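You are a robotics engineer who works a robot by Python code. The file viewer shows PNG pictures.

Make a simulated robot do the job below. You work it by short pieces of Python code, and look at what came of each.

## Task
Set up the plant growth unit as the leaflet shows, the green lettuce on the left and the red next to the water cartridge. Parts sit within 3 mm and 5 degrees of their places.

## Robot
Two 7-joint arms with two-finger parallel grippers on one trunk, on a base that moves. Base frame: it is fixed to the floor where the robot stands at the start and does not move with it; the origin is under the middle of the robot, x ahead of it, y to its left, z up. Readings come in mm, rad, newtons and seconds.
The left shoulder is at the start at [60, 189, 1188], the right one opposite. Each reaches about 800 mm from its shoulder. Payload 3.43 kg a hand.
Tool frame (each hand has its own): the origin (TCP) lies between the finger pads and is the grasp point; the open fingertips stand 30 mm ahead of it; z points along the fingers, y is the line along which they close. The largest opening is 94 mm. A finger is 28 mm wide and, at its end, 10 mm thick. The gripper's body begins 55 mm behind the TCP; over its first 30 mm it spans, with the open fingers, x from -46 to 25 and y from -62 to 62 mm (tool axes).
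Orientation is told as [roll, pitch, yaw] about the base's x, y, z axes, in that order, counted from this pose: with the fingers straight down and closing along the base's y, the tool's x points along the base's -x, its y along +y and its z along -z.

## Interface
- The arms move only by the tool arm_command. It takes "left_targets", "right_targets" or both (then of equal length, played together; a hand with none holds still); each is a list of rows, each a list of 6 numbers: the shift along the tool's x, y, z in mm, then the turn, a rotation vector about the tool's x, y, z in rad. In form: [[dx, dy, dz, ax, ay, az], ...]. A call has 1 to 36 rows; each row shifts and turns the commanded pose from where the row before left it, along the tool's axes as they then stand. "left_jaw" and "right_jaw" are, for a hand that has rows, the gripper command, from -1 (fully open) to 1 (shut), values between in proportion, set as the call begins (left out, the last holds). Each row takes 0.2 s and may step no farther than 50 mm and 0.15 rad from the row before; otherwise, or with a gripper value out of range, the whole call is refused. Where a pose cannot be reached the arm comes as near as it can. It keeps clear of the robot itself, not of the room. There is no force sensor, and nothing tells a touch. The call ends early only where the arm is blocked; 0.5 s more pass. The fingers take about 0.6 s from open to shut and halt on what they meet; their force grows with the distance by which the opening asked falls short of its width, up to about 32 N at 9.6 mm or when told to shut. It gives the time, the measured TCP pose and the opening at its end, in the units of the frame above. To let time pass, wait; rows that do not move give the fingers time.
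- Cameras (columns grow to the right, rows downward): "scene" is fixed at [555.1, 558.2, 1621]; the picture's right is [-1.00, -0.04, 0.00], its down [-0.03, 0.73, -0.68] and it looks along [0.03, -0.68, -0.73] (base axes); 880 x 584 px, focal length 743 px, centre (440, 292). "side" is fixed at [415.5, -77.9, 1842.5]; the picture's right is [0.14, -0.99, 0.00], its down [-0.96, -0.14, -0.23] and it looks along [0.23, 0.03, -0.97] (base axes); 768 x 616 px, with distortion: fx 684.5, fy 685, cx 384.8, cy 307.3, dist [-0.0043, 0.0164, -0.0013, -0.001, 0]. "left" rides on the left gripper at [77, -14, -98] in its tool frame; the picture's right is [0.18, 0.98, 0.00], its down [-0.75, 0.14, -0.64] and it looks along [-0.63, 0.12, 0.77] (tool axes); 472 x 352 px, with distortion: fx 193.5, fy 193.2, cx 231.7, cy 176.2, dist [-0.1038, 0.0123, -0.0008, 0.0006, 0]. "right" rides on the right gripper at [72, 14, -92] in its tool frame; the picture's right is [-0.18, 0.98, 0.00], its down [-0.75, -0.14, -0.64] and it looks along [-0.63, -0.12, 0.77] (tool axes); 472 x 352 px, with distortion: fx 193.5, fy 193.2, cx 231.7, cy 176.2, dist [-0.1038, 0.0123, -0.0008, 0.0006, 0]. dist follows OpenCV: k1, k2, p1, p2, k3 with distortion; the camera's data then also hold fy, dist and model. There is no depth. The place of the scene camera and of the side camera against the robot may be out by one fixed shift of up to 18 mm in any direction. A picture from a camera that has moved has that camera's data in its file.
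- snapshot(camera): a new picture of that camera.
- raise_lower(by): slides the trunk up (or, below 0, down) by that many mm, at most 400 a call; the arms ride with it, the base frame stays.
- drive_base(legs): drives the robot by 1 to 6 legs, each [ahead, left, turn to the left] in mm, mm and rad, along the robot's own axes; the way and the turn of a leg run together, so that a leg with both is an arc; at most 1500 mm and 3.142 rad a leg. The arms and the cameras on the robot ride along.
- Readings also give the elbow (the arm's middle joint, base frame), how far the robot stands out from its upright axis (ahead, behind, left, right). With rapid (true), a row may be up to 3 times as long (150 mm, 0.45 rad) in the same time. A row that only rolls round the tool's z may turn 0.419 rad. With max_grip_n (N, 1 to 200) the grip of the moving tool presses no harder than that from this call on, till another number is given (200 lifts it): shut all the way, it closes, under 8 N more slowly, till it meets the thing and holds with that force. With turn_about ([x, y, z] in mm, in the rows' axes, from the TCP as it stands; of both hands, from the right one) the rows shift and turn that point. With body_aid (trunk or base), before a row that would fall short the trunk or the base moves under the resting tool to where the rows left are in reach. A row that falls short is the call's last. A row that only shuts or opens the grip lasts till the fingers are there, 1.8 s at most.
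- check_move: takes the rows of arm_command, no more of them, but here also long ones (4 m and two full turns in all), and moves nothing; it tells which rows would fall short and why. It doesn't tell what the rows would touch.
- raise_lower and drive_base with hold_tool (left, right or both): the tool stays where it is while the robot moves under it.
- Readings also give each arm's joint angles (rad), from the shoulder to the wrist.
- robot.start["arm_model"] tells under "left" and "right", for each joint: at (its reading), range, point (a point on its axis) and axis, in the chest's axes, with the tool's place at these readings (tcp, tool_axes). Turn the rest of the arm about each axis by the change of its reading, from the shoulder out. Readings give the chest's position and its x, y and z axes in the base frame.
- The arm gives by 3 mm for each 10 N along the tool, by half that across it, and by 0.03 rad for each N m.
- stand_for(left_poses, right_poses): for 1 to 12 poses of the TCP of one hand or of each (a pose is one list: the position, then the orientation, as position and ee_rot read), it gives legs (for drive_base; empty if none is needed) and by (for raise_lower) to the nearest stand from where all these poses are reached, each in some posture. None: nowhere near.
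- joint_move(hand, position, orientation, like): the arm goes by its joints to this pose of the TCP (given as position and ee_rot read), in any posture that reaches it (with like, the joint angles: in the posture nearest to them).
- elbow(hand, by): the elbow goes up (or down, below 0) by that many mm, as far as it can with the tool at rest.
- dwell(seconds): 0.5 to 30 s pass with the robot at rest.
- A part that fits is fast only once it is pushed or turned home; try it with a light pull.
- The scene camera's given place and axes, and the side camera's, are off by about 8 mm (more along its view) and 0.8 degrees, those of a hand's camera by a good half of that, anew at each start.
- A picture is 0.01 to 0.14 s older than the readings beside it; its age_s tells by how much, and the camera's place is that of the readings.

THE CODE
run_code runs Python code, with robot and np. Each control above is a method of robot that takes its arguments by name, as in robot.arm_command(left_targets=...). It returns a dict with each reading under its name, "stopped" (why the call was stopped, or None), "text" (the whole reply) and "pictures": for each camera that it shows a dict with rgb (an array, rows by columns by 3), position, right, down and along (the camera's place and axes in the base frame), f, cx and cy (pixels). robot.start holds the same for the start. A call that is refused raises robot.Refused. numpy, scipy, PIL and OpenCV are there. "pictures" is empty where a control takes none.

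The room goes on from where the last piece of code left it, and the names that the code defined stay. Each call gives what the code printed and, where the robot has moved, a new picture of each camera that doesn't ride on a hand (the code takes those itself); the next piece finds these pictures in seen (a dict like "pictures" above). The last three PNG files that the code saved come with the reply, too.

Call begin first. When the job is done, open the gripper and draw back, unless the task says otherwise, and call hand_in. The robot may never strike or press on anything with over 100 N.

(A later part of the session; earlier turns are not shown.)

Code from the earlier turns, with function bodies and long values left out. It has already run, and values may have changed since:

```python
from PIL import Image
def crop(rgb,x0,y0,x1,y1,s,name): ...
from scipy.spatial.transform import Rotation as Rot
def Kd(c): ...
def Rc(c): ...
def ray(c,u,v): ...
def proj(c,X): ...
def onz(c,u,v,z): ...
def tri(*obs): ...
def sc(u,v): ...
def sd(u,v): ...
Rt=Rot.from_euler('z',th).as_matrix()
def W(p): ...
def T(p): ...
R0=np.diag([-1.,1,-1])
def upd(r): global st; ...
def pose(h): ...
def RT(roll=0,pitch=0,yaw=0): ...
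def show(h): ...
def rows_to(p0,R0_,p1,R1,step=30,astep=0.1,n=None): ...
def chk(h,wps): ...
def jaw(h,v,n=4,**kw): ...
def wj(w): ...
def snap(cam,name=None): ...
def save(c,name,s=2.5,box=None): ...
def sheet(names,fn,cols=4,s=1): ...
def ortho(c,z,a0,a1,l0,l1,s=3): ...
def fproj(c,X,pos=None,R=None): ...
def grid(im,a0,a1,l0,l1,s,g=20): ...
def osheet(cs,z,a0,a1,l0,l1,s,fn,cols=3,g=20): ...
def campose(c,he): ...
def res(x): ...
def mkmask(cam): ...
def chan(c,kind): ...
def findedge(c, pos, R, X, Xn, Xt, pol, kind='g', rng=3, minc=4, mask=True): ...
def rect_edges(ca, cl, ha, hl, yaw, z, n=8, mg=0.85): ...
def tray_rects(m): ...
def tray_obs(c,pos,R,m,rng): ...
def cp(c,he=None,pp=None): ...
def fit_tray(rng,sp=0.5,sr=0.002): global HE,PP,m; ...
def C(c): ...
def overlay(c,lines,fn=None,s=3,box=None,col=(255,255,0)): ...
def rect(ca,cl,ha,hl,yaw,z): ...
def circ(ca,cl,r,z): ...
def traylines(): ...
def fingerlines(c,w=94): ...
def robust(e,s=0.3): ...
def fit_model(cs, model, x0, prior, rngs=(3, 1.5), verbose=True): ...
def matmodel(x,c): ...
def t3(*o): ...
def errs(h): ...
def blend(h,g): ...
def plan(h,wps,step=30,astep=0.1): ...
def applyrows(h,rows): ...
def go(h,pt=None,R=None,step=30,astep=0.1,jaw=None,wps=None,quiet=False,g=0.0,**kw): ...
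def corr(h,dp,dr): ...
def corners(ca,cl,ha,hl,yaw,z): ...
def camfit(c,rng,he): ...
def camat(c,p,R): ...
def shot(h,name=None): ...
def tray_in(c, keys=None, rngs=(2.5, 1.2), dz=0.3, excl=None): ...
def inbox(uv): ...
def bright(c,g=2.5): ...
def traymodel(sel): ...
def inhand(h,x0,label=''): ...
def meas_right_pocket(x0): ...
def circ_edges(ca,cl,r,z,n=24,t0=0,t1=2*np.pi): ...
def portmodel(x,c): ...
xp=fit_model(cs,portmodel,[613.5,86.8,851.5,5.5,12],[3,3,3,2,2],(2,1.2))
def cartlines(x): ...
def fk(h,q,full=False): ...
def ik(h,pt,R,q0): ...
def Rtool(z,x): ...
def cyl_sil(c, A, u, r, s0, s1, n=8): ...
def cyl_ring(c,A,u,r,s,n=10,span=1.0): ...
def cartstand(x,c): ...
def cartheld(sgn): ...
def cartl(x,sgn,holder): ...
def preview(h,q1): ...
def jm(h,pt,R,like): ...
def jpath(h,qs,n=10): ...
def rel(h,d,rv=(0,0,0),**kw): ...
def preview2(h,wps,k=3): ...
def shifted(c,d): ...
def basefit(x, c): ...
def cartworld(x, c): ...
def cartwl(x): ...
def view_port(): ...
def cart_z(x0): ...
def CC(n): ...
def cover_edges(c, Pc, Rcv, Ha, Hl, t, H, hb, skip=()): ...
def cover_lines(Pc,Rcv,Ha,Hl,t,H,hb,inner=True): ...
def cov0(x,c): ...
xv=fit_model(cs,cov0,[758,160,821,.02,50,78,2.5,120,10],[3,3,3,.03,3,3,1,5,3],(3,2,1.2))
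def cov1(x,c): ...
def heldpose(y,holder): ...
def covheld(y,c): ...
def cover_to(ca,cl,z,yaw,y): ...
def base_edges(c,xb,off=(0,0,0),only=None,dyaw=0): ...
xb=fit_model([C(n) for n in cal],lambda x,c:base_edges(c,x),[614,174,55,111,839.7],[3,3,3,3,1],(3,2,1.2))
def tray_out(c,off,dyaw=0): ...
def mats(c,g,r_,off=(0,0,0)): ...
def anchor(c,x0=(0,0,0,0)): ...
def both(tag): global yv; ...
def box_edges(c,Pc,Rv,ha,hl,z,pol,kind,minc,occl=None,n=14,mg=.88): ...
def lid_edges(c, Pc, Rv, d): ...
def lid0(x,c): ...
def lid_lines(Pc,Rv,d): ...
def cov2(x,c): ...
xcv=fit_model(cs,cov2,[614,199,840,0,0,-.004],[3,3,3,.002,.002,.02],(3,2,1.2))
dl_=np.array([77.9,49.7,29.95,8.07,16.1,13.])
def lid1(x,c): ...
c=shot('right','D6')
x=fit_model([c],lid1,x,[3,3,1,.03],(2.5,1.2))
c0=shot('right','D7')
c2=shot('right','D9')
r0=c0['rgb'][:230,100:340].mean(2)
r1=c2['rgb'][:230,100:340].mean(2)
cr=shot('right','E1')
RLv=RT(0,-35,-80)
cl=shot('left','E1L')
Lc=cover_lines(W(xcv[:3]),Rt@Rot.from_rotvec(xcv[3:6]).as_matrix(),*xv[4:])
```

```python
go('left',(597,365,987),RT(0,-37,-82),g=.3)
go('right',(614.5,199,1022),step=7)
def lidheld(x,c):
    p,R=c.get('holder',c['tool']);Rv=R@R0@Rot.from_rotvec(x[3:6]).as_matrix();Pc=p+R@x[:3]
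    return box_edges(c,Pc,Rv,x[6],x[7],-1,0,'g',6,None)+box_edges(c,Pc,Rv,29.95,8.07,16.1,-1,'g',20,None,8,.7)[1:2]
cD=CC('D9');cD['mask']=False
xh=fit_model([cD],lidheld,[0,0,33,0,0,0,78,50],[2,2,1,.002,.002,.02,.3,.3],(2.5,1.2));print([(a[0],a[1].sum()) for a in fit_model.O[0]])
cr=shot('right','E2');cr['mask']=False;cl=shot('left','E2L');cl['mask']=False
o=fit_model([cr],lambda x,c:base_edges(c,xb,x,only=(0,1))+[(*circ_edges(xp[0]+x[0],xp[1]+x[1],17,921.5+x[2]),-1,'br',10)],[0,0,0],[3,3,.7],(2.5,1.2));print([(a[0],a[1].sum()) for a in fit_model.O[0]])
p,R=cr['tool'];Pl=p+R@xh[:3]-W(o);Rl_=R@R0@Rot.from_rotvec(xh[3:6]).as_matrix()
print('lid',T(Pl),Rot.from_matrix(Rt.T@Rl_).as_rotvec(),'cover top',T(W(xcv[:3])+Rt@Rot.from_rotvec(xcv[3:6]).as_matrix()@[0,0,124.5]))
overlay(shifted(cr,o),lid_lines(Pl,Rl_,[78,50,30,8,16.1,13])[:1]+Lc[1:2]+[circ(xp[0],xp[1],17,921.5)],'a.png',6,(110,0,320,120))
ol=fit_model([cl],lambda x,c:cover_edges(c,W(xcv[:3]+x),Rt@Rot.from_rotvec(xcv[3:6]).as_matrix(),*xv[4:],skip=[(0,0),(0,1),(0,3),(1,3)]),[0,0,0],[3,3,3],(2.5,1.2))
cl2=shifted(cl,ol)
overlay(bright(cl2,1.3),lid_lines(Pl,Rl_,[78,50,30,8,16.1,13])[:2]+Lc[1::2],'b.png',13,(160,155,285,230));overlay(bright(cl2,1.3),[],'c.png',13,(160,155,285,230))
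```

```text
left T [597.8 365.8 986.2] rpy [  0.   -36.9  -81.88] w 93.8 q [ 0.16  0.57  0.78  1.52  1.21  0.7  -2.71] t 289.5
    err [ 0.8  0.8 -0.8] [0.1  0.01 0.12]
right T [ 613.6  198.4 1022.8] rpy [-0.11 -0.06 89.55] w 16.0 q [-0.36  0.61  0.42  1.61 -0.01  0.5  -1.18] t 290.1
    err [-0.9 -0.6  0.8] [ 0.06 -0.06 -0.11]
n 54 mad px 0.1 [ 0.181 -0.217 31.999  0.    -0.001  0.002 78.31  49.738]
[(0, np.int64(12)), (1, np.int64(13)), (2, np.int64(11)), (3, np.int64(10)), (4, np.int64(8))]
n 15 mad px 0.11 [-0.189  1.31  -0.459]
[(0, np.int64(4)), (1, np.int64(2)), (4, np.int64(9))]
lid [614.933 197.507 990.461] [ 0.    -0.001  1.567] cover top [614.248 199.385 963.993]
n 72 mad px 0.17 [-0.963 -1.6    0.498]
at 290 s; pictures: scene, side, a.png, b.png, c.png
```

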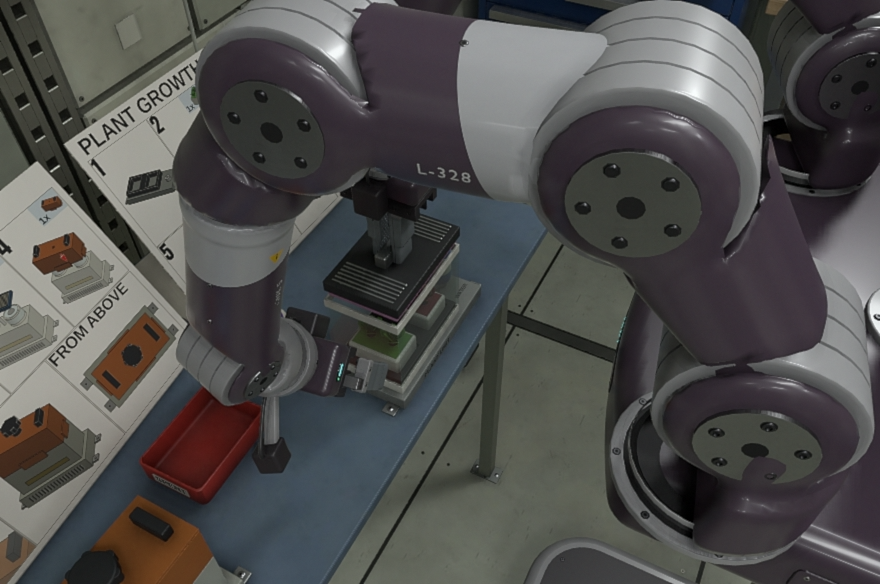

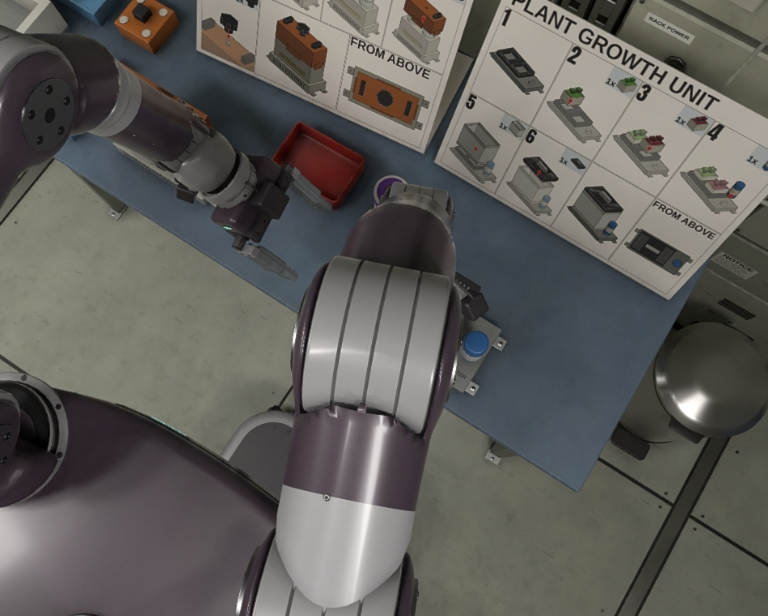

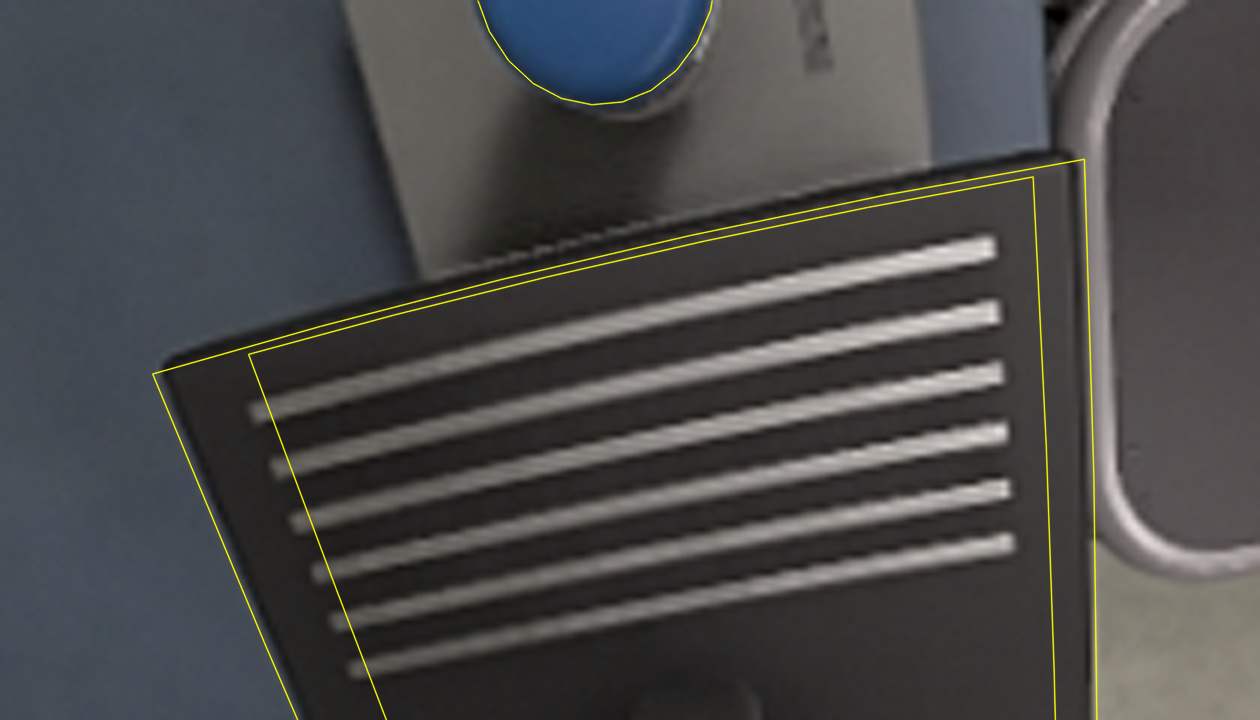

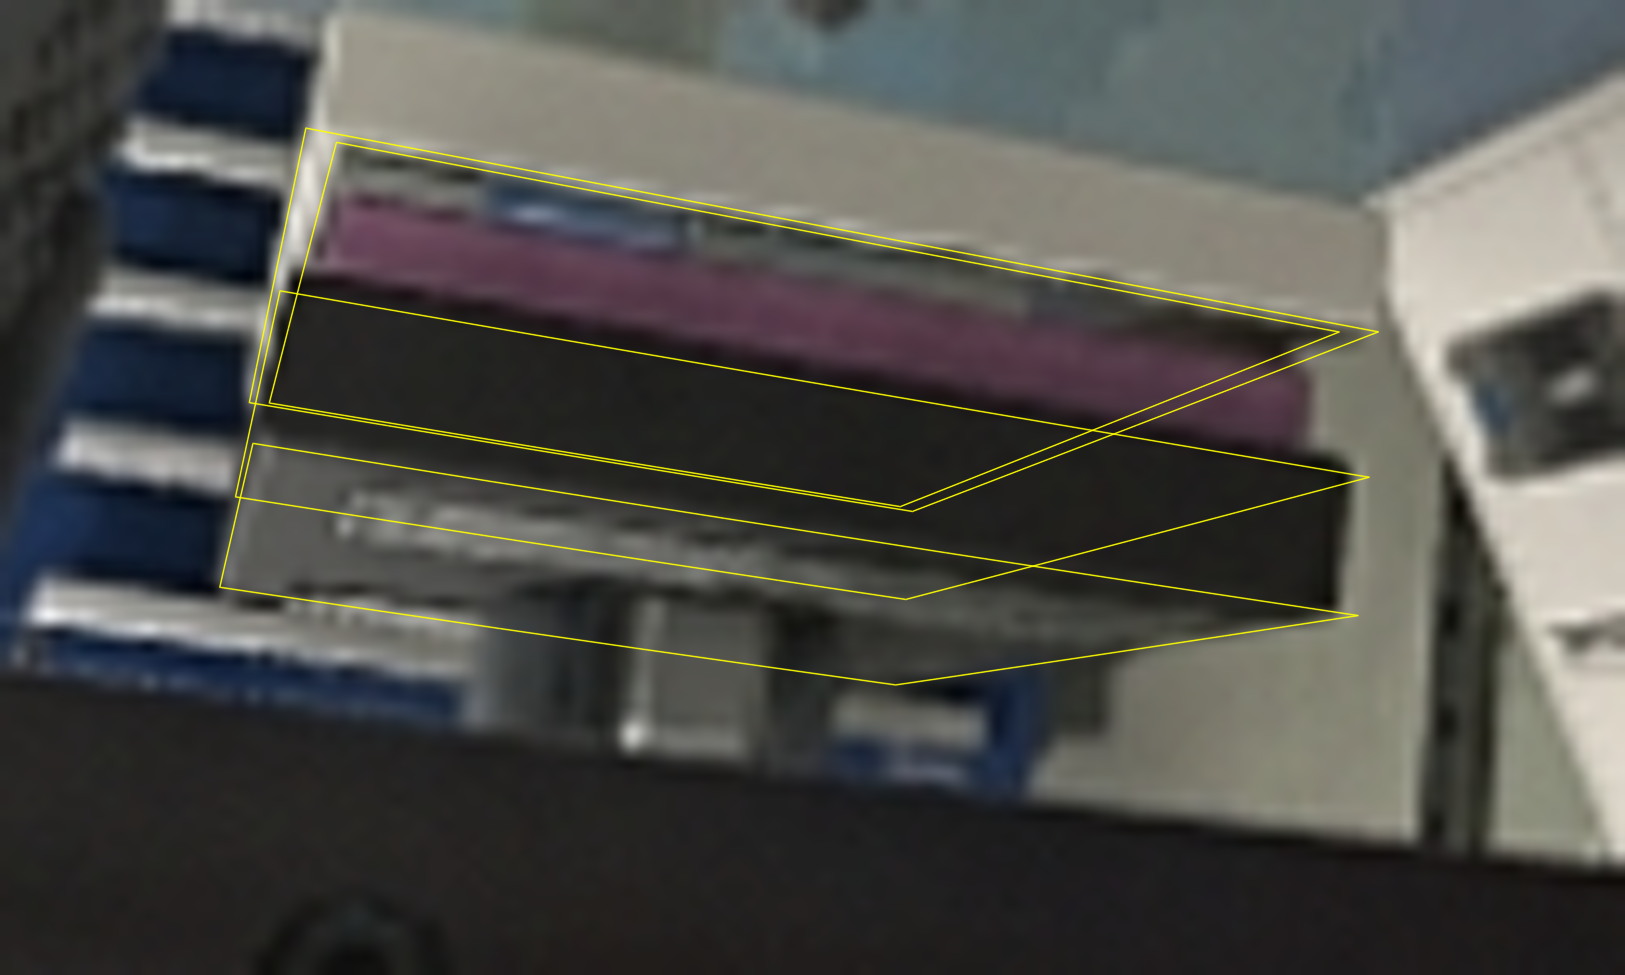

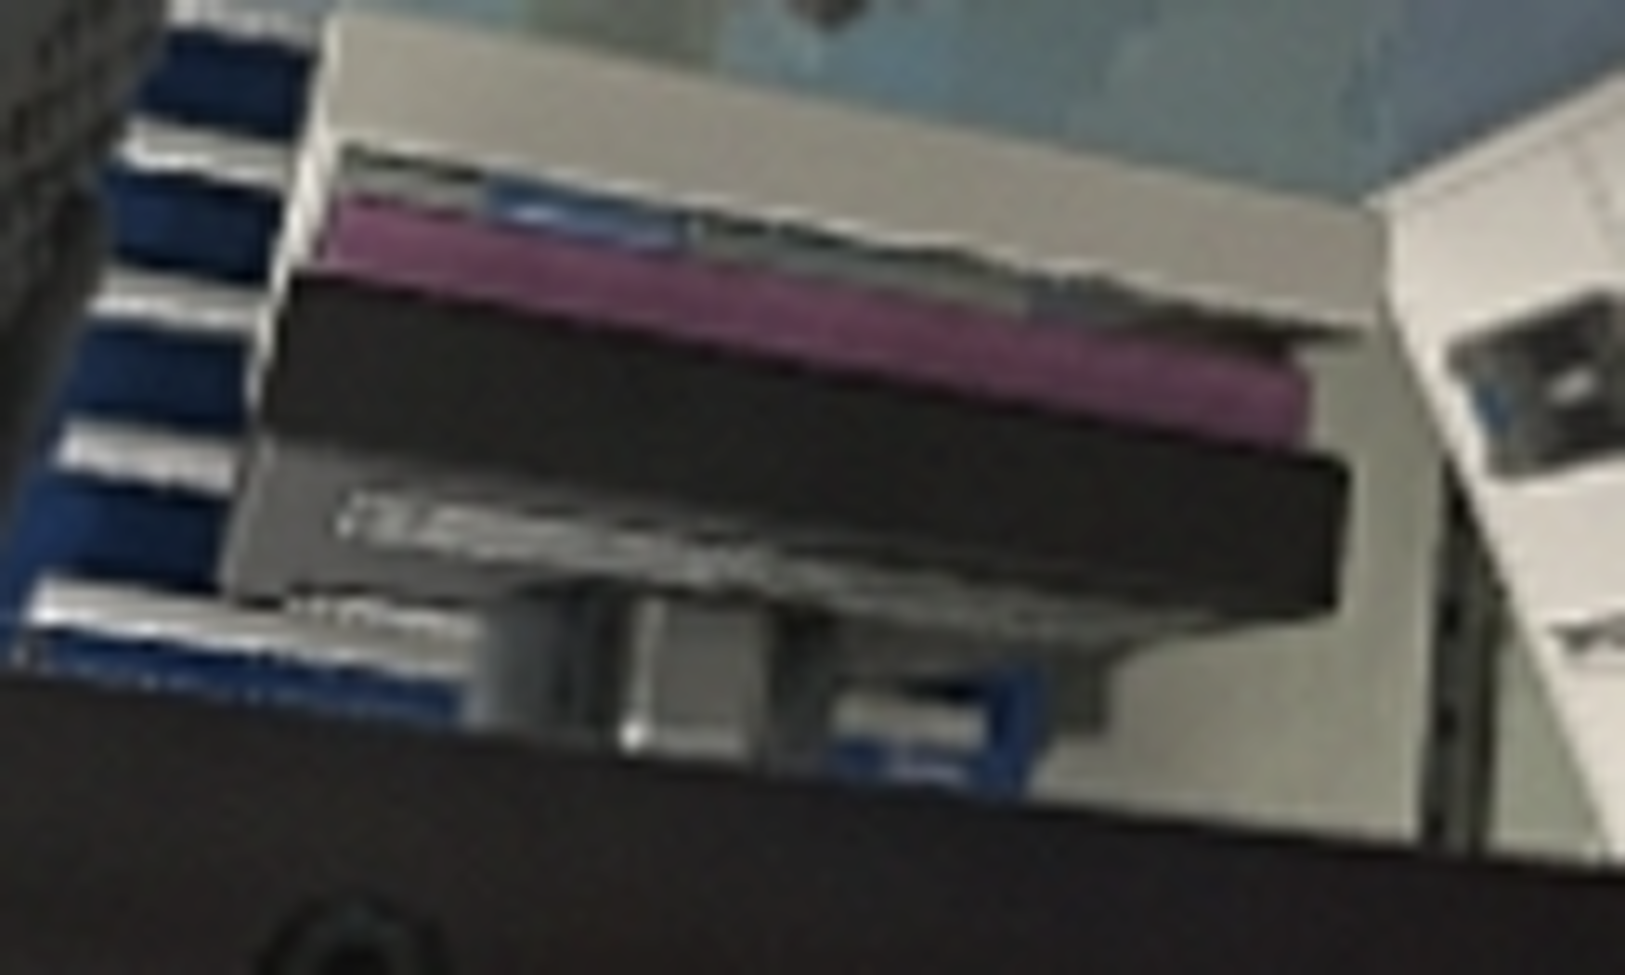

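```python
go('right',(614.3,206,1022),step=4)
cr=shot('right','E3');cr['mask']=False
def rimfit(c,x0):
    def f(x,c):
        E=cover_edges(c,W(xcv[:3]+x),Rt@Rot.from_rotvec(xcv[3:6]).as_matrix(),*xv[4:]);return E
    return f
p,R=cr['tool'];Pl=p+R@xh[:3];Rl_=R@R0@Rot.from_rotvec(xh[3:6]).as_matrix()
overlay(cr,lid_lines(Pl,Rl_,[78,50,30,8,16.1,14])[:2]+Lc[1::2]+[circ(xp[0],xp[1],17,921.5)],'a.png',9,(120,0,310,90))
overlay(cr,[],'b.png',9,(120,0,310,90))
im=ortho(cr,964,560,670,100,150,12);im2=ortho(cr,976,560,670,100,150,12)
Image.fromarray(np.hstack([grid(im,560,670,100,150,12,5),grid(im2,560,670,100,150,12,5)])).save('c.png')
```

```text
right T [ 613.3  204.8 1022.7] rpy [-0.11  0.06 89.66] w 16.0 q [-0.38  0.62  0.42  1.6  -0.01  0.5  -1.17] t 291.0
    err [-1.  -1.2  0.7] [-0.06 -0.06  0.  ]
at 291 s; pictures: scene, side, a.png, b.png, c.png
```

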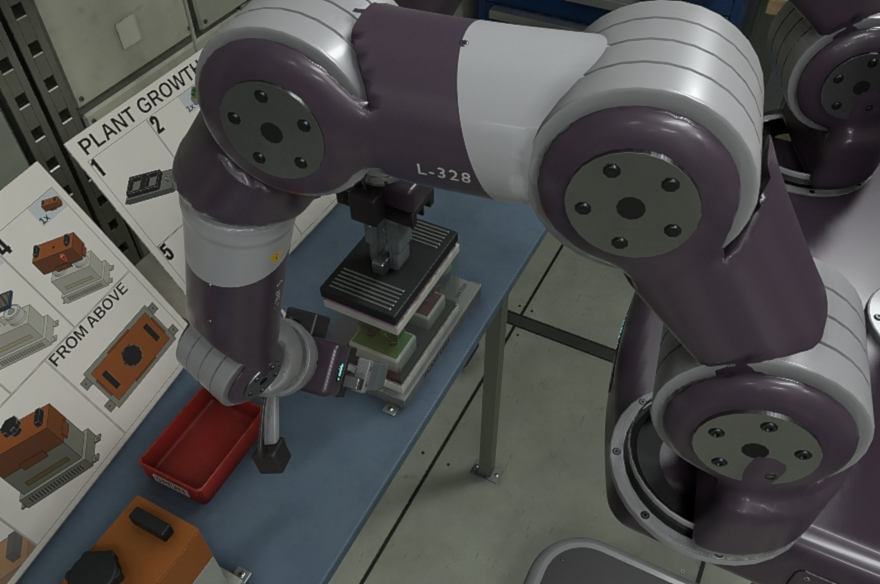

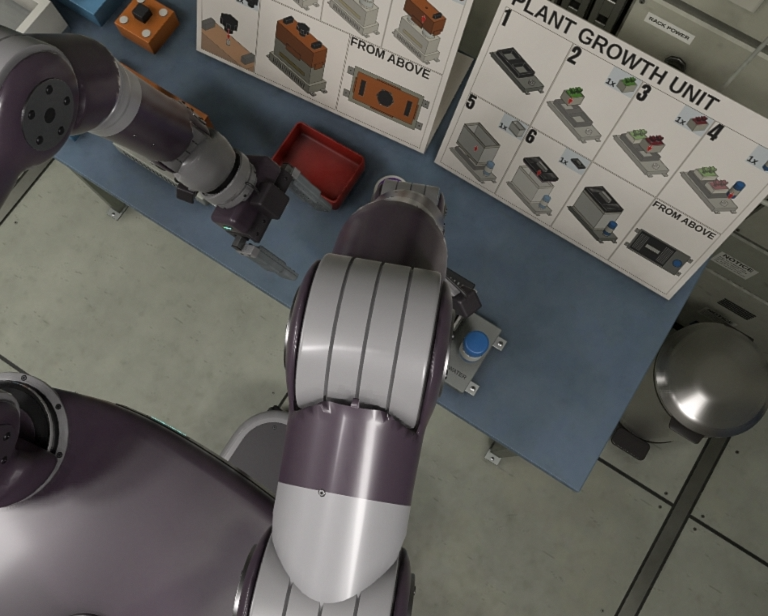

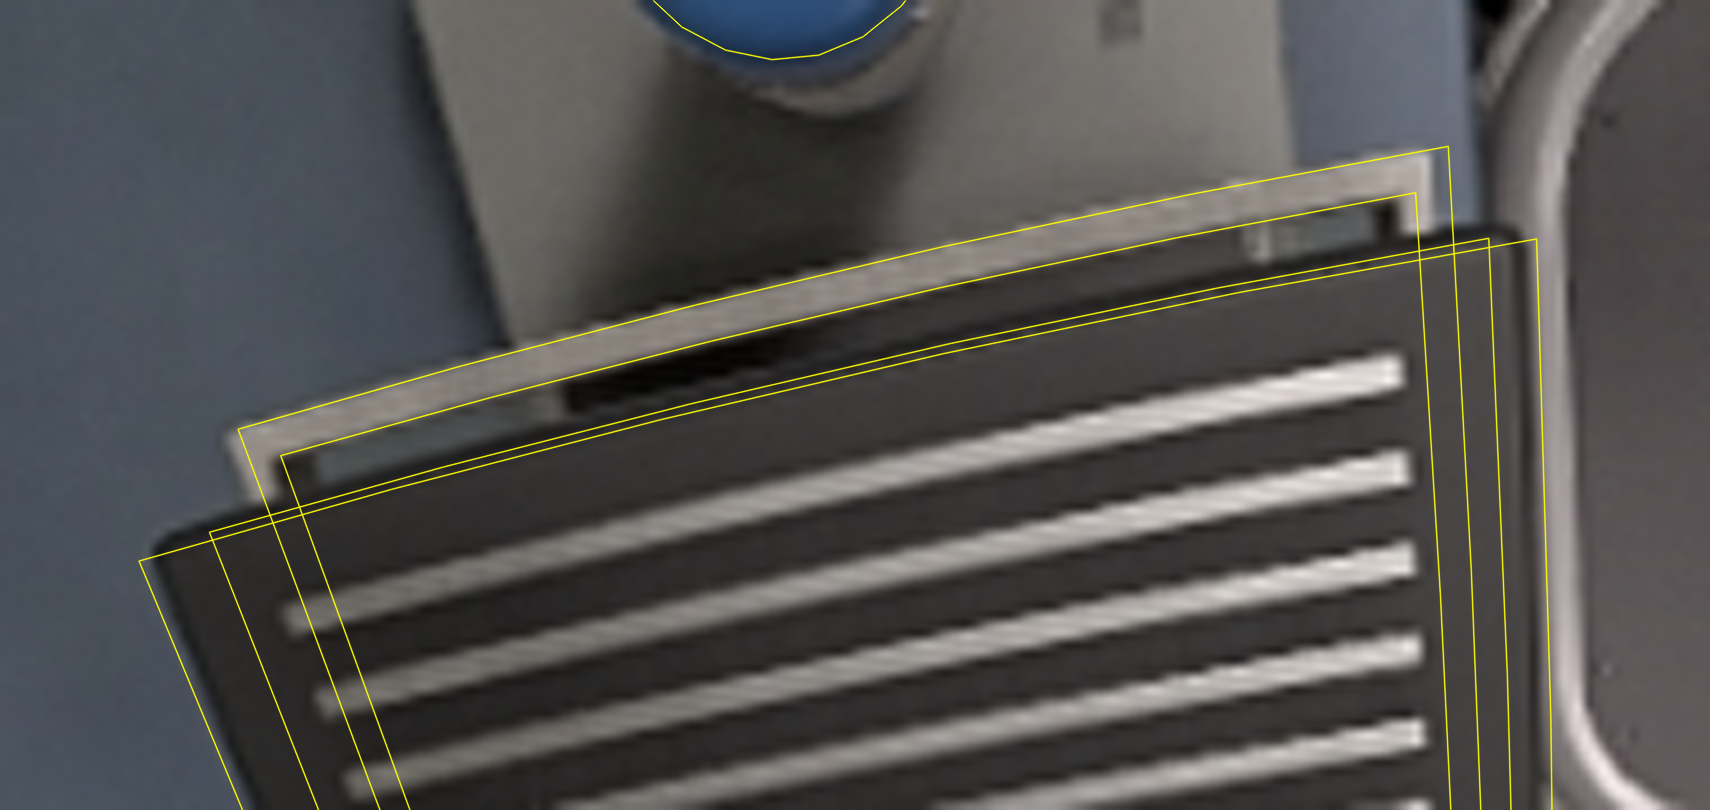

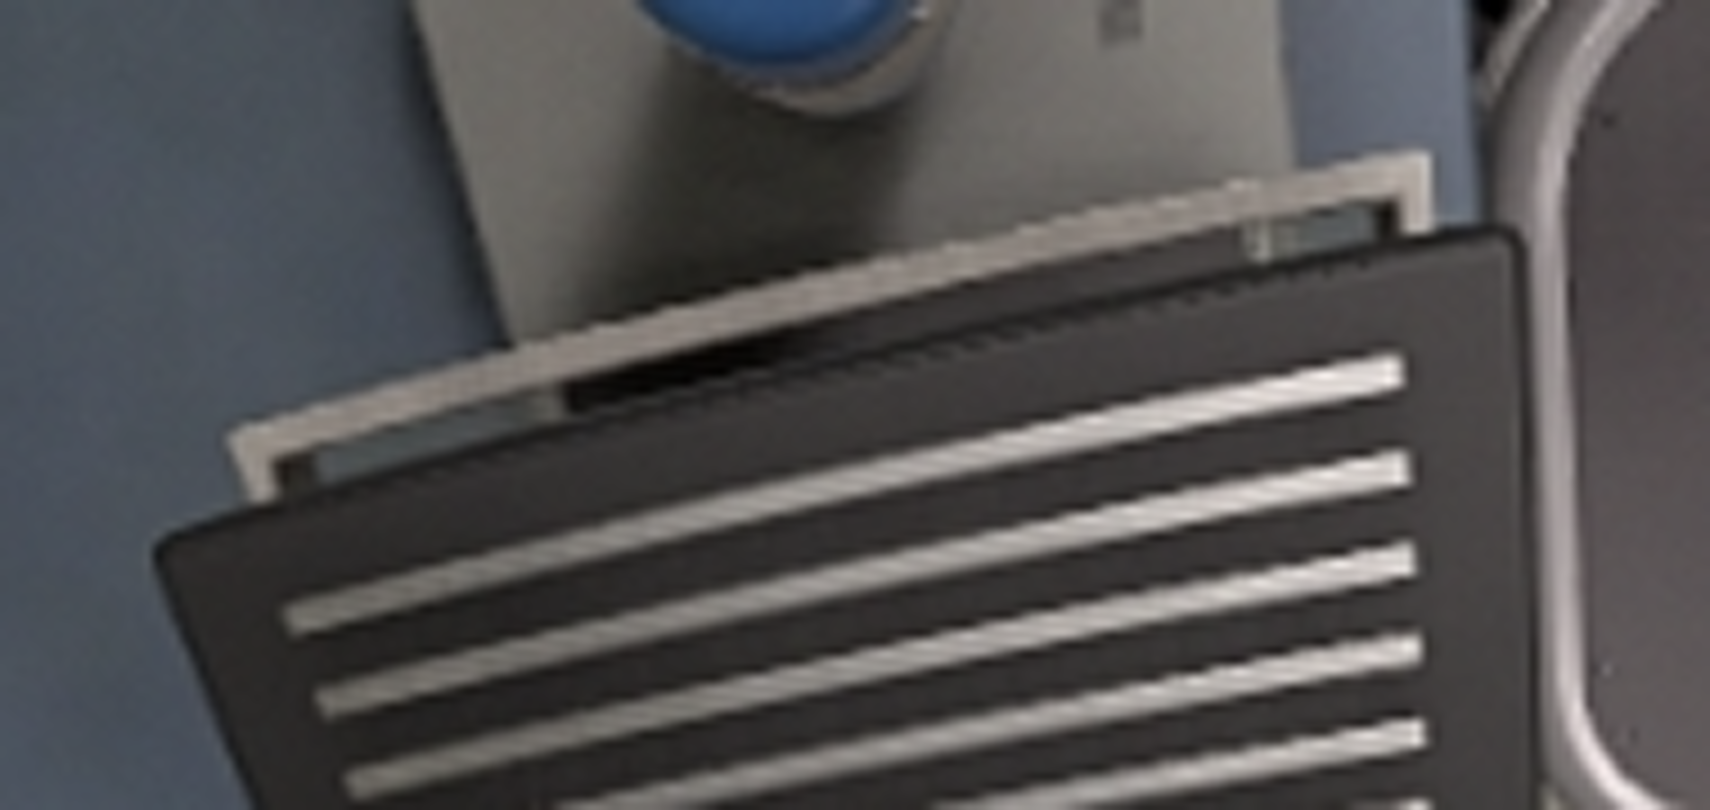

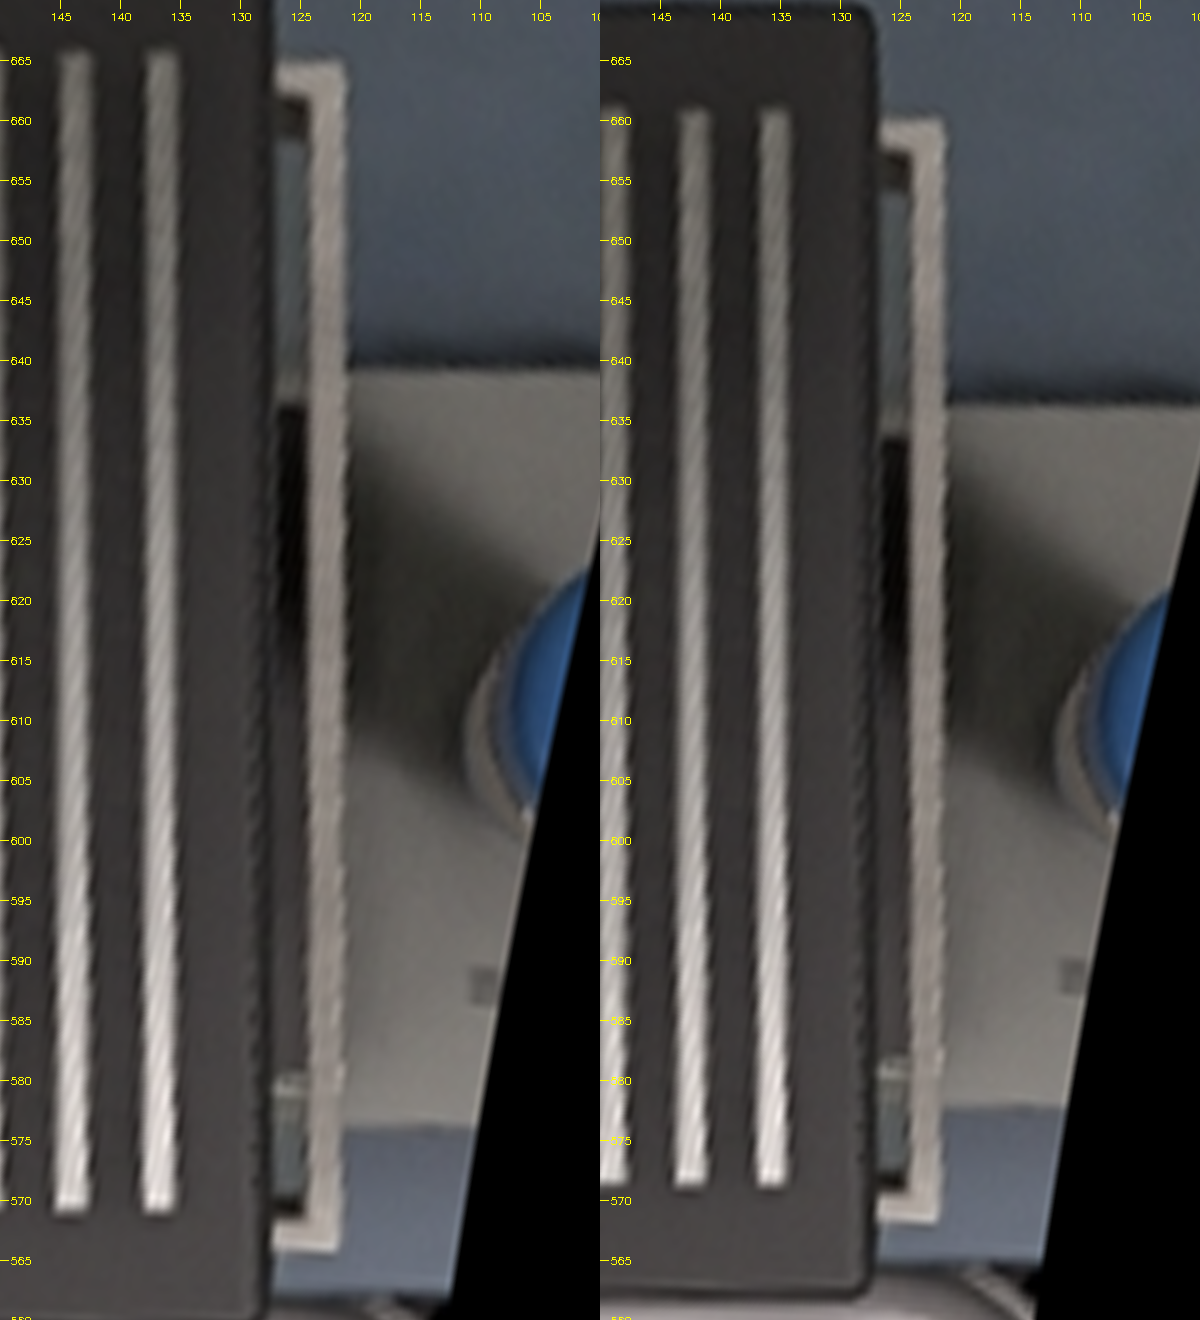

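```python
ims=[];ims2=[]
for z in(1021,1017,1014,1011.5):
    go('right',(615.0,200.2,z),step=4)
    cl=shot('left');cr=shot('right')
    ims.append(overlay(bright(cl,1.3),[],None,7,(160,155,285,225)));ims2.append(overlay(cr,[],None,4,(110,0,320,90)))
    if errs('right')[0][2]>2.5 : print('touch?');break
while len(ims)<4:ims.append(ims[0]*0);ims2.append(ims2[0]*0)
Image.fromarray(np.vstack([np.hstack(ims[:2]),np.hstack(ims[2:])])).save('a.png');Image.fromarray(np.vstack([np.hstack(ims2[:2]),np.hstack(ims2[2:])])).save('b.png')
```

```text
right T [ 614.7  199.  1020.9] rpy [-0.11 -0.06 89.55] w 16.0 q [-0.37  0.62  0.42  1.6  -0.01  0.5  -1.18] t 291.6
    err [-0.3 -1.2 -0.1] [ 0.06 -0.06 -0.11]
right T [ 613.7  198.2 1015.7] rpy [-0.11  0.06 89.66] w 16.0 q [-0.37  0.63  0.42  1.6  -0.01  0.49 -1.18] t 292.1
    err [-1.3 -2.  -1.3] [-0.06 -0.06  0.  ]
right T [ 614.1  201.6 1014.3] rpy [-0.11  0.06 89.55] w 16.0 q [-0.37  0.64  0.42  1.59 -0.01  0.48 -1.18] t 292.6
    err [-0.9  1.4  0.3] [-0.06 -0.06 -0.11]
right T [ 615.7  200.4 1011.4] rpy [-0.06 -0.06 89.66] w 16.0 q [-0.37  0.65  0.42  1.59 -0.01  0.48 -1.19] t 293.2
    err [ 0.7  0.2 -0.1] [ 0.06 -0.01  0.  ]
at 293 s; pictures: scene, side, a.png, b.png
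```

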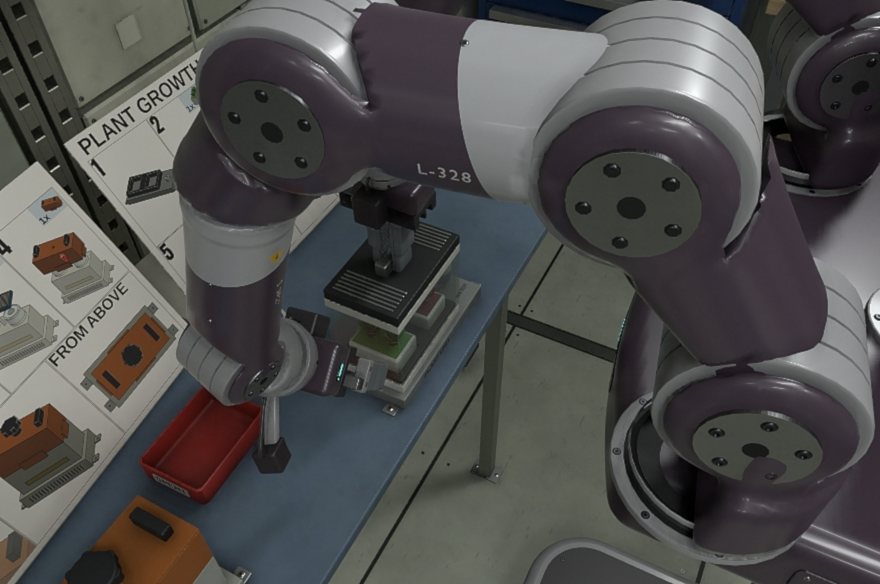

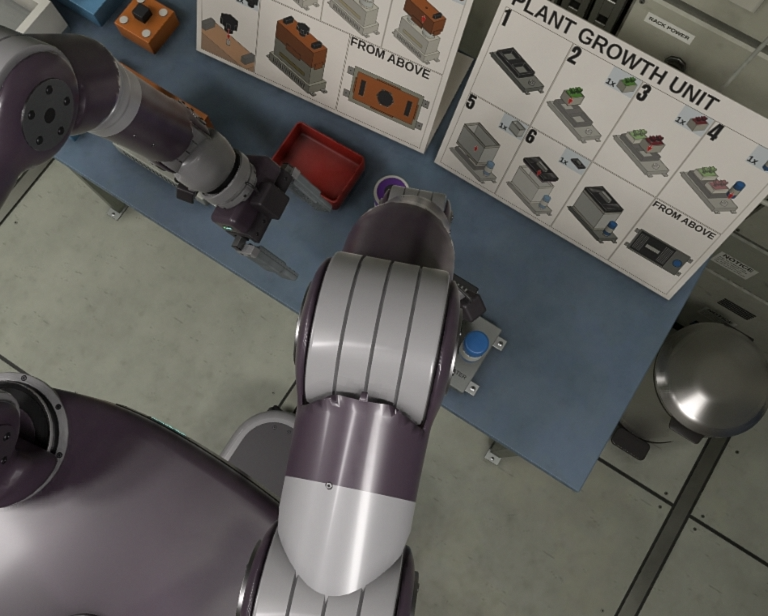

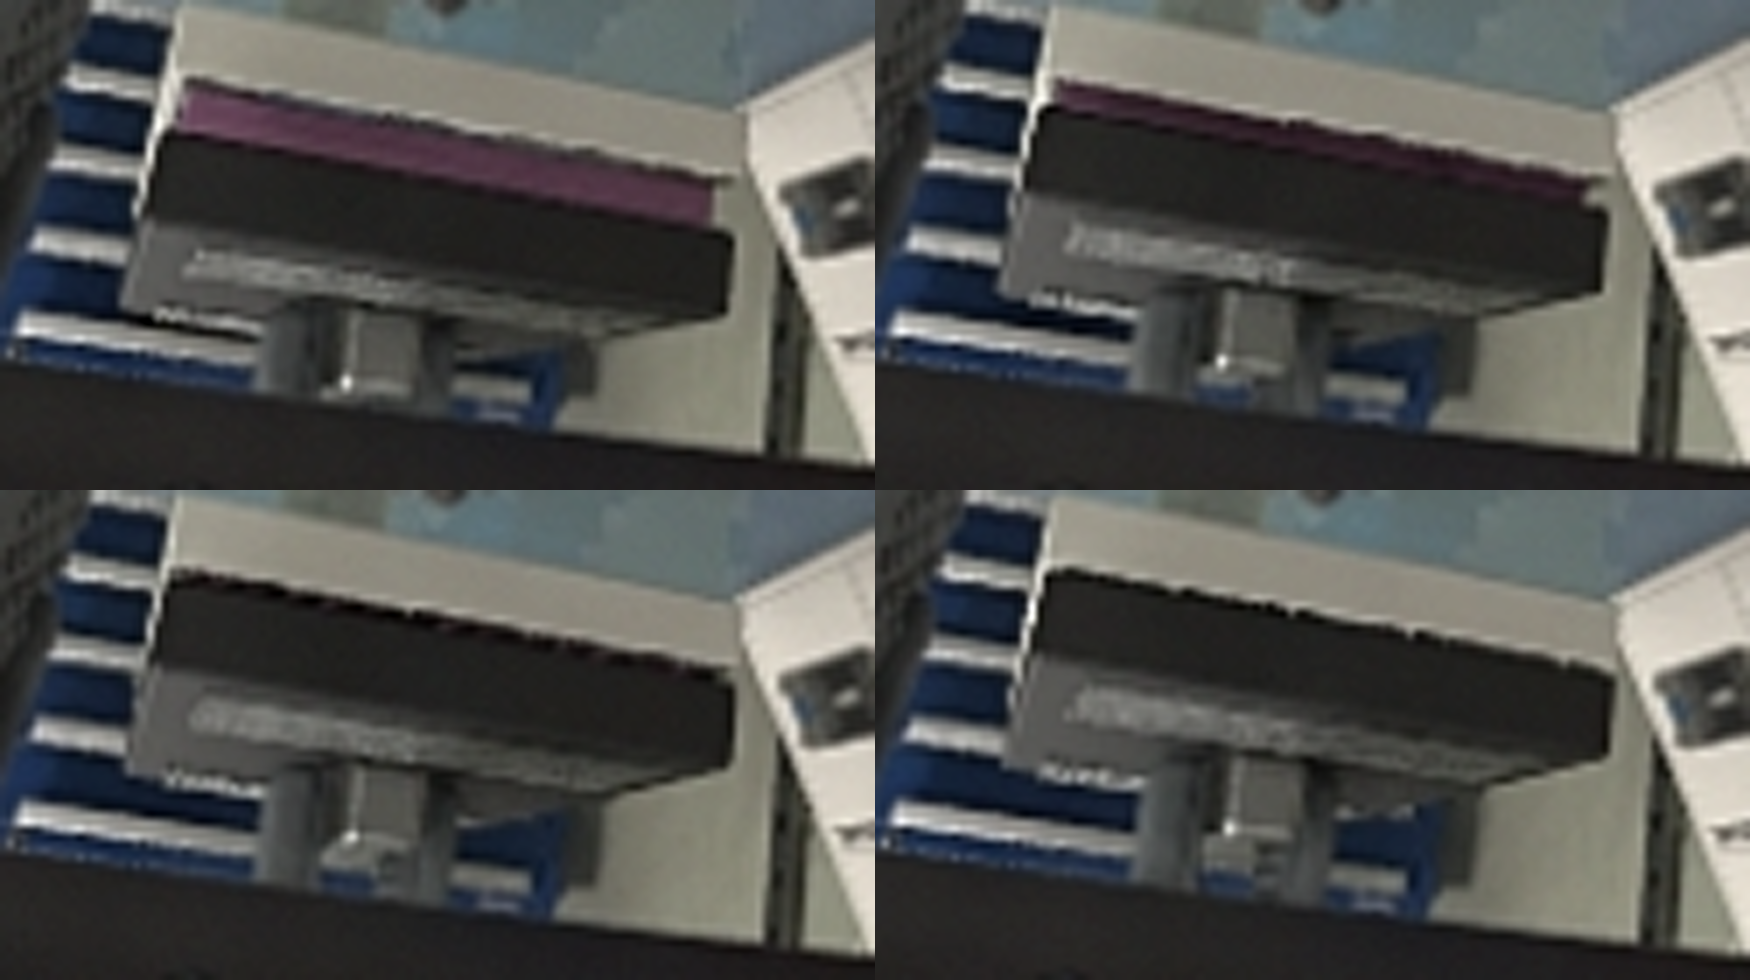

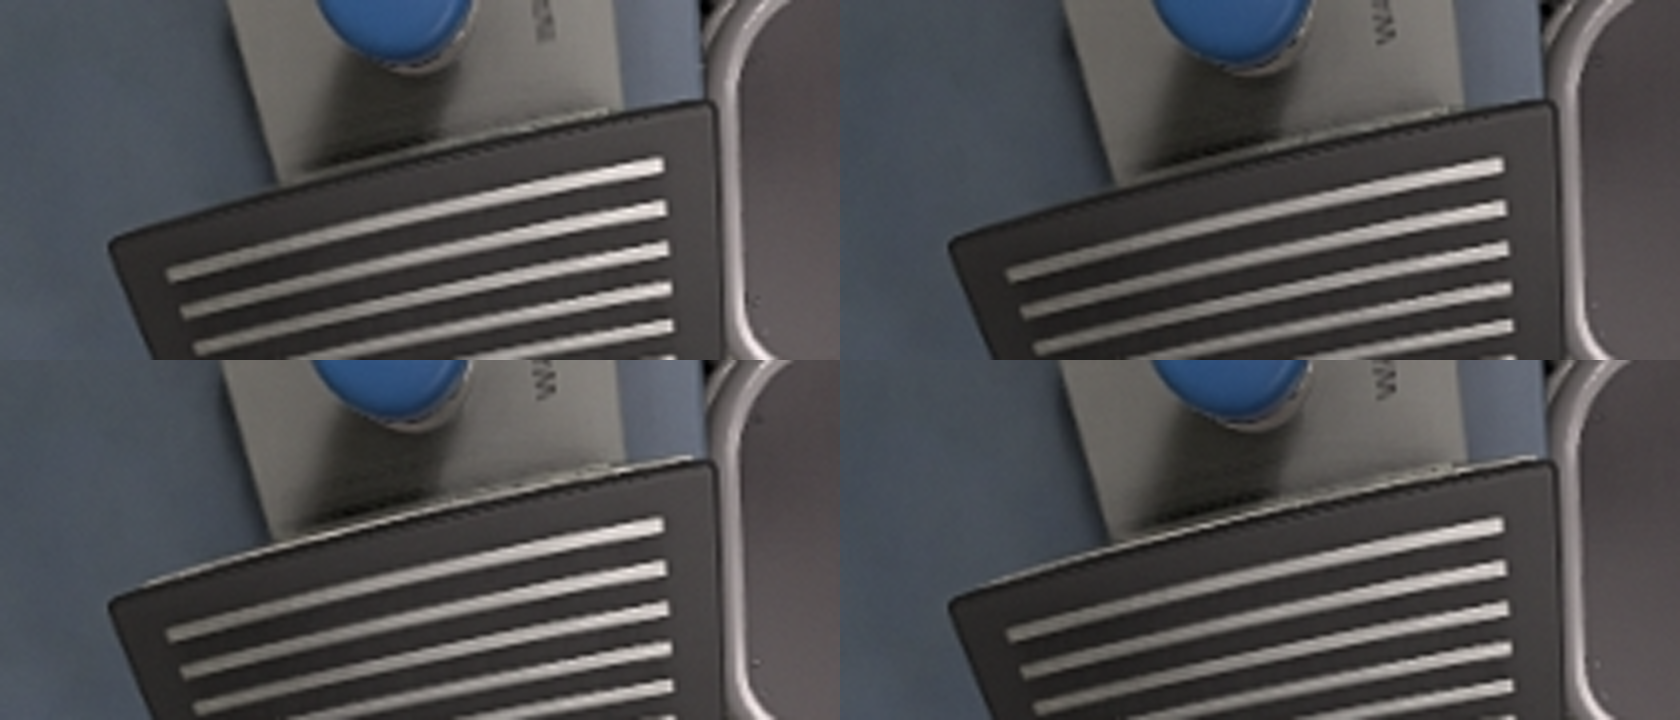

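```python
ims=[]
for z in(1009.5,1007.5,1011.3):
    go('right',(615.0,199.9,z),step=4)
    cl=shot('left');ims.append(overlay(bright(cl,1.3),[],None,5,(160,155,285,225)))
Image.fromarray(np.hstack(ims)).save('a.png')
```

```text
right T [ 615.4  200.1 1011.4] rpy [-0.06 -0.06 89.55] w 16.0 q [-0.36  0.64  0.42  1.59 -0.01  0.48 -1.19] t 293.6
    err [0.4 0.2 1.9] [ 0.06 -0.01 -0.11]
right T [ 615.3  200.1 1011.4] rpy [-0.06 -0.06 89.55] w 16.0 q [-0.36  0.65  0.42  1.58 -0.01  0.48 -1.18] t 294.1
    err [0.3 0.2 3.9] [ 0.06 -0.01 -0.11]
right T [ 614.6  199.4 1012. ] rpy [-0.06 -0.06 89.66] w 16.0 q [-0.36  0.64  0.43  1.59 -0.01  0.48 -1.18] t 294.6
    err [-0.4 -0.5  0.7] [ 0.06 -0.01  0.  ]
at 295 s; pictures: scene, side, a.png
```

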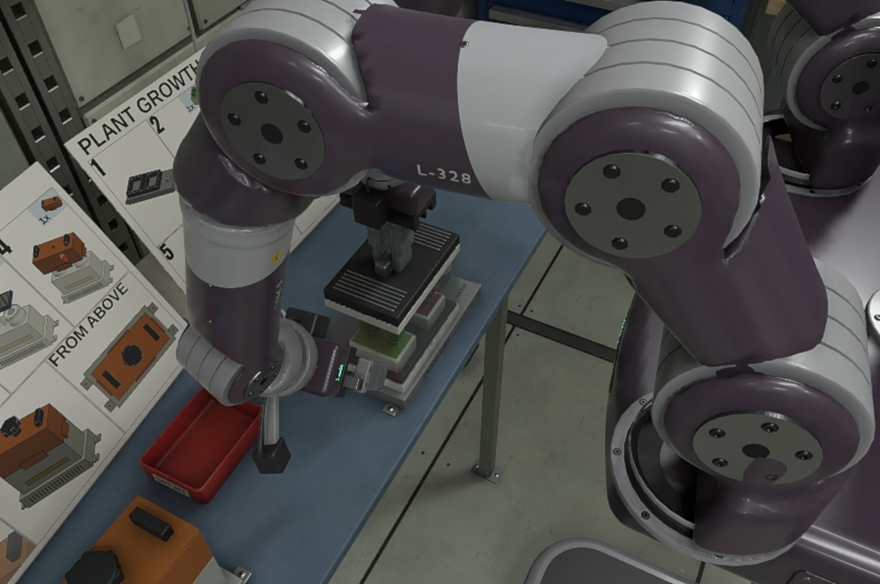

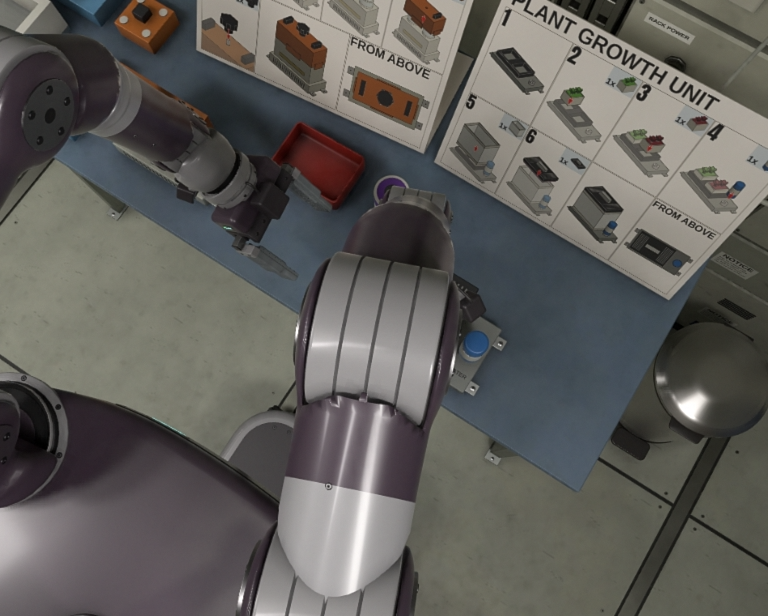

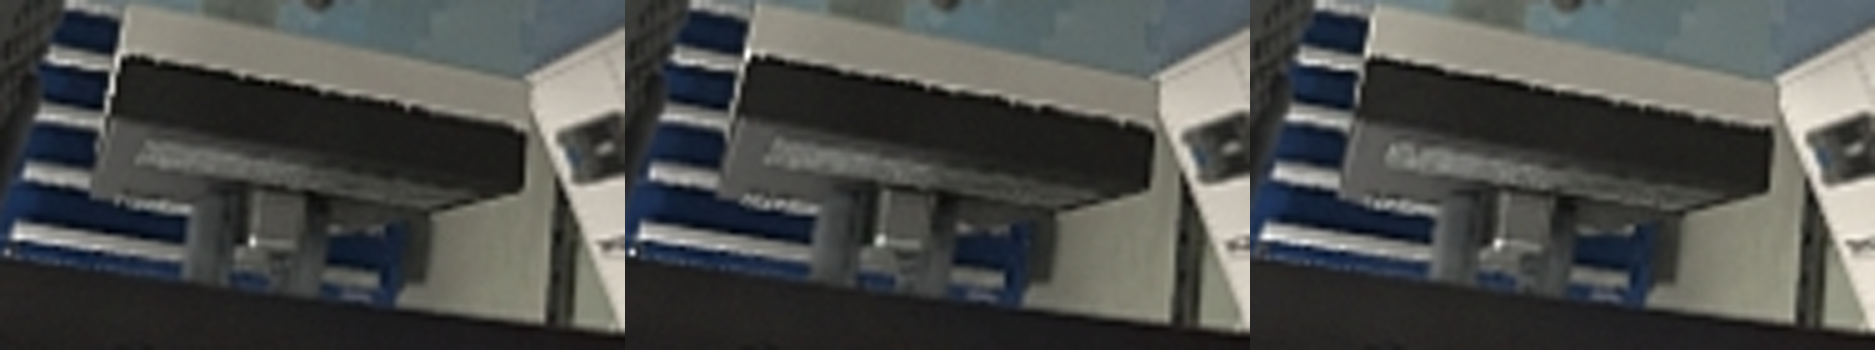

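```python
jaw('right',wj(50),4)
go('right',(615.0,199.9,1090),step=14)
shot('right','F1');cl=shot('left','F1L')
go('left',(595,385,1010),RT(0,-25,-80))
go('left',(590,410,1050),RT(0,0,-80))
go('left',(570,420,1080),RT(0,0,0),astep=.13)
go('right',(640,195,1090),RT(0,0,0),astep=.13,jaw=-1);shot('right','F2')
go('right',(500,160,1060),RT(0,0,0))
chk('right',[((480,160,960),RT(0,-12,0))])
go('right',(470,160,960),RT(0,-12,0));shot('right','F3')
sheet(['F1','F1L','F2','F3'],'a.png',2,2)
```

```text
right T [ 615.1  199.3 1011.6] rpy [-0.06 -0.06 89.55] w 49.6 q [-0.36  0.65  0.42  1.59 -0.01  0.48 -1.19] t 296.0
right T [ 613.8  197.4 1089.6] rpy [-0.17  0.06 89.6 ] w 49.6 q [-0.36  0.48  0.36  1.65 -0.    0.65 -1.19] t 297.8
    err [-1.2 -2.5 -0.4] [-0.06 -0.12 -0.06]
left T [ 594.3  383.7 1012.1] rpy [  0.17 -25.27 -79.94] w 93.8 q [ 0.11  0.47  0.69  1.66  1.02  0.52 -2.46] t 298.9
    err [-0.7 -1.3  2.1] [-0.24 -0.2   0.14]
left T [ 588.9  408.4 1050.7] rpy [ -0.06  -0.23 -79.76] w 93.8 q [-0.06  0.49  0.35  1.88  0.01  0.42 -1.35] t 300.4
    err [-1.1 -1.6  0.7] [-0.24  0.02  0.24]
left T [ 570.3  419.4 1080.3] rpy [0.11 0.11 0.39] w 93.8 q [-0.04  0.37  0.35  1.96  0.    0.46  0.04] t 303.0
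    err [ 0.3 -0.6  0.3] [0.11 0.11 0.39]
right T [ 638.5  194.8 1090.1] rpy [-0.   -0.06 -0.01] w 93.9 q [-0.33  0.54  0.34  1.55 -0.    0.7   0.34] t 306.0
    err [-1.5 -0.2  0.1] [-0.   -0.06 -0.01]
right T [ 499.9  160.  1059.7] rpy [ 0.06 -0.17  0.11] w 93.9 q [-0.38  0.22  0.57  2.04 -0.    0.31  0.39] t 308.2
    err [-0.1 -0.  -0.3] [ 0.06 -0.17  0.11]
every row is in reach
right T [469.3 160.1 957.9] rpy [  0.06 -12.09  -0.07] w 93.9 q [-0.51 -0.27  1.69  1.47 -0.98  0.12  1.48] t 309.5
    err [-0.7  0.1 -2.1] [ 0.06 -0.09 -0.05]
at 309 s; pictures: scene, side, a.png
```

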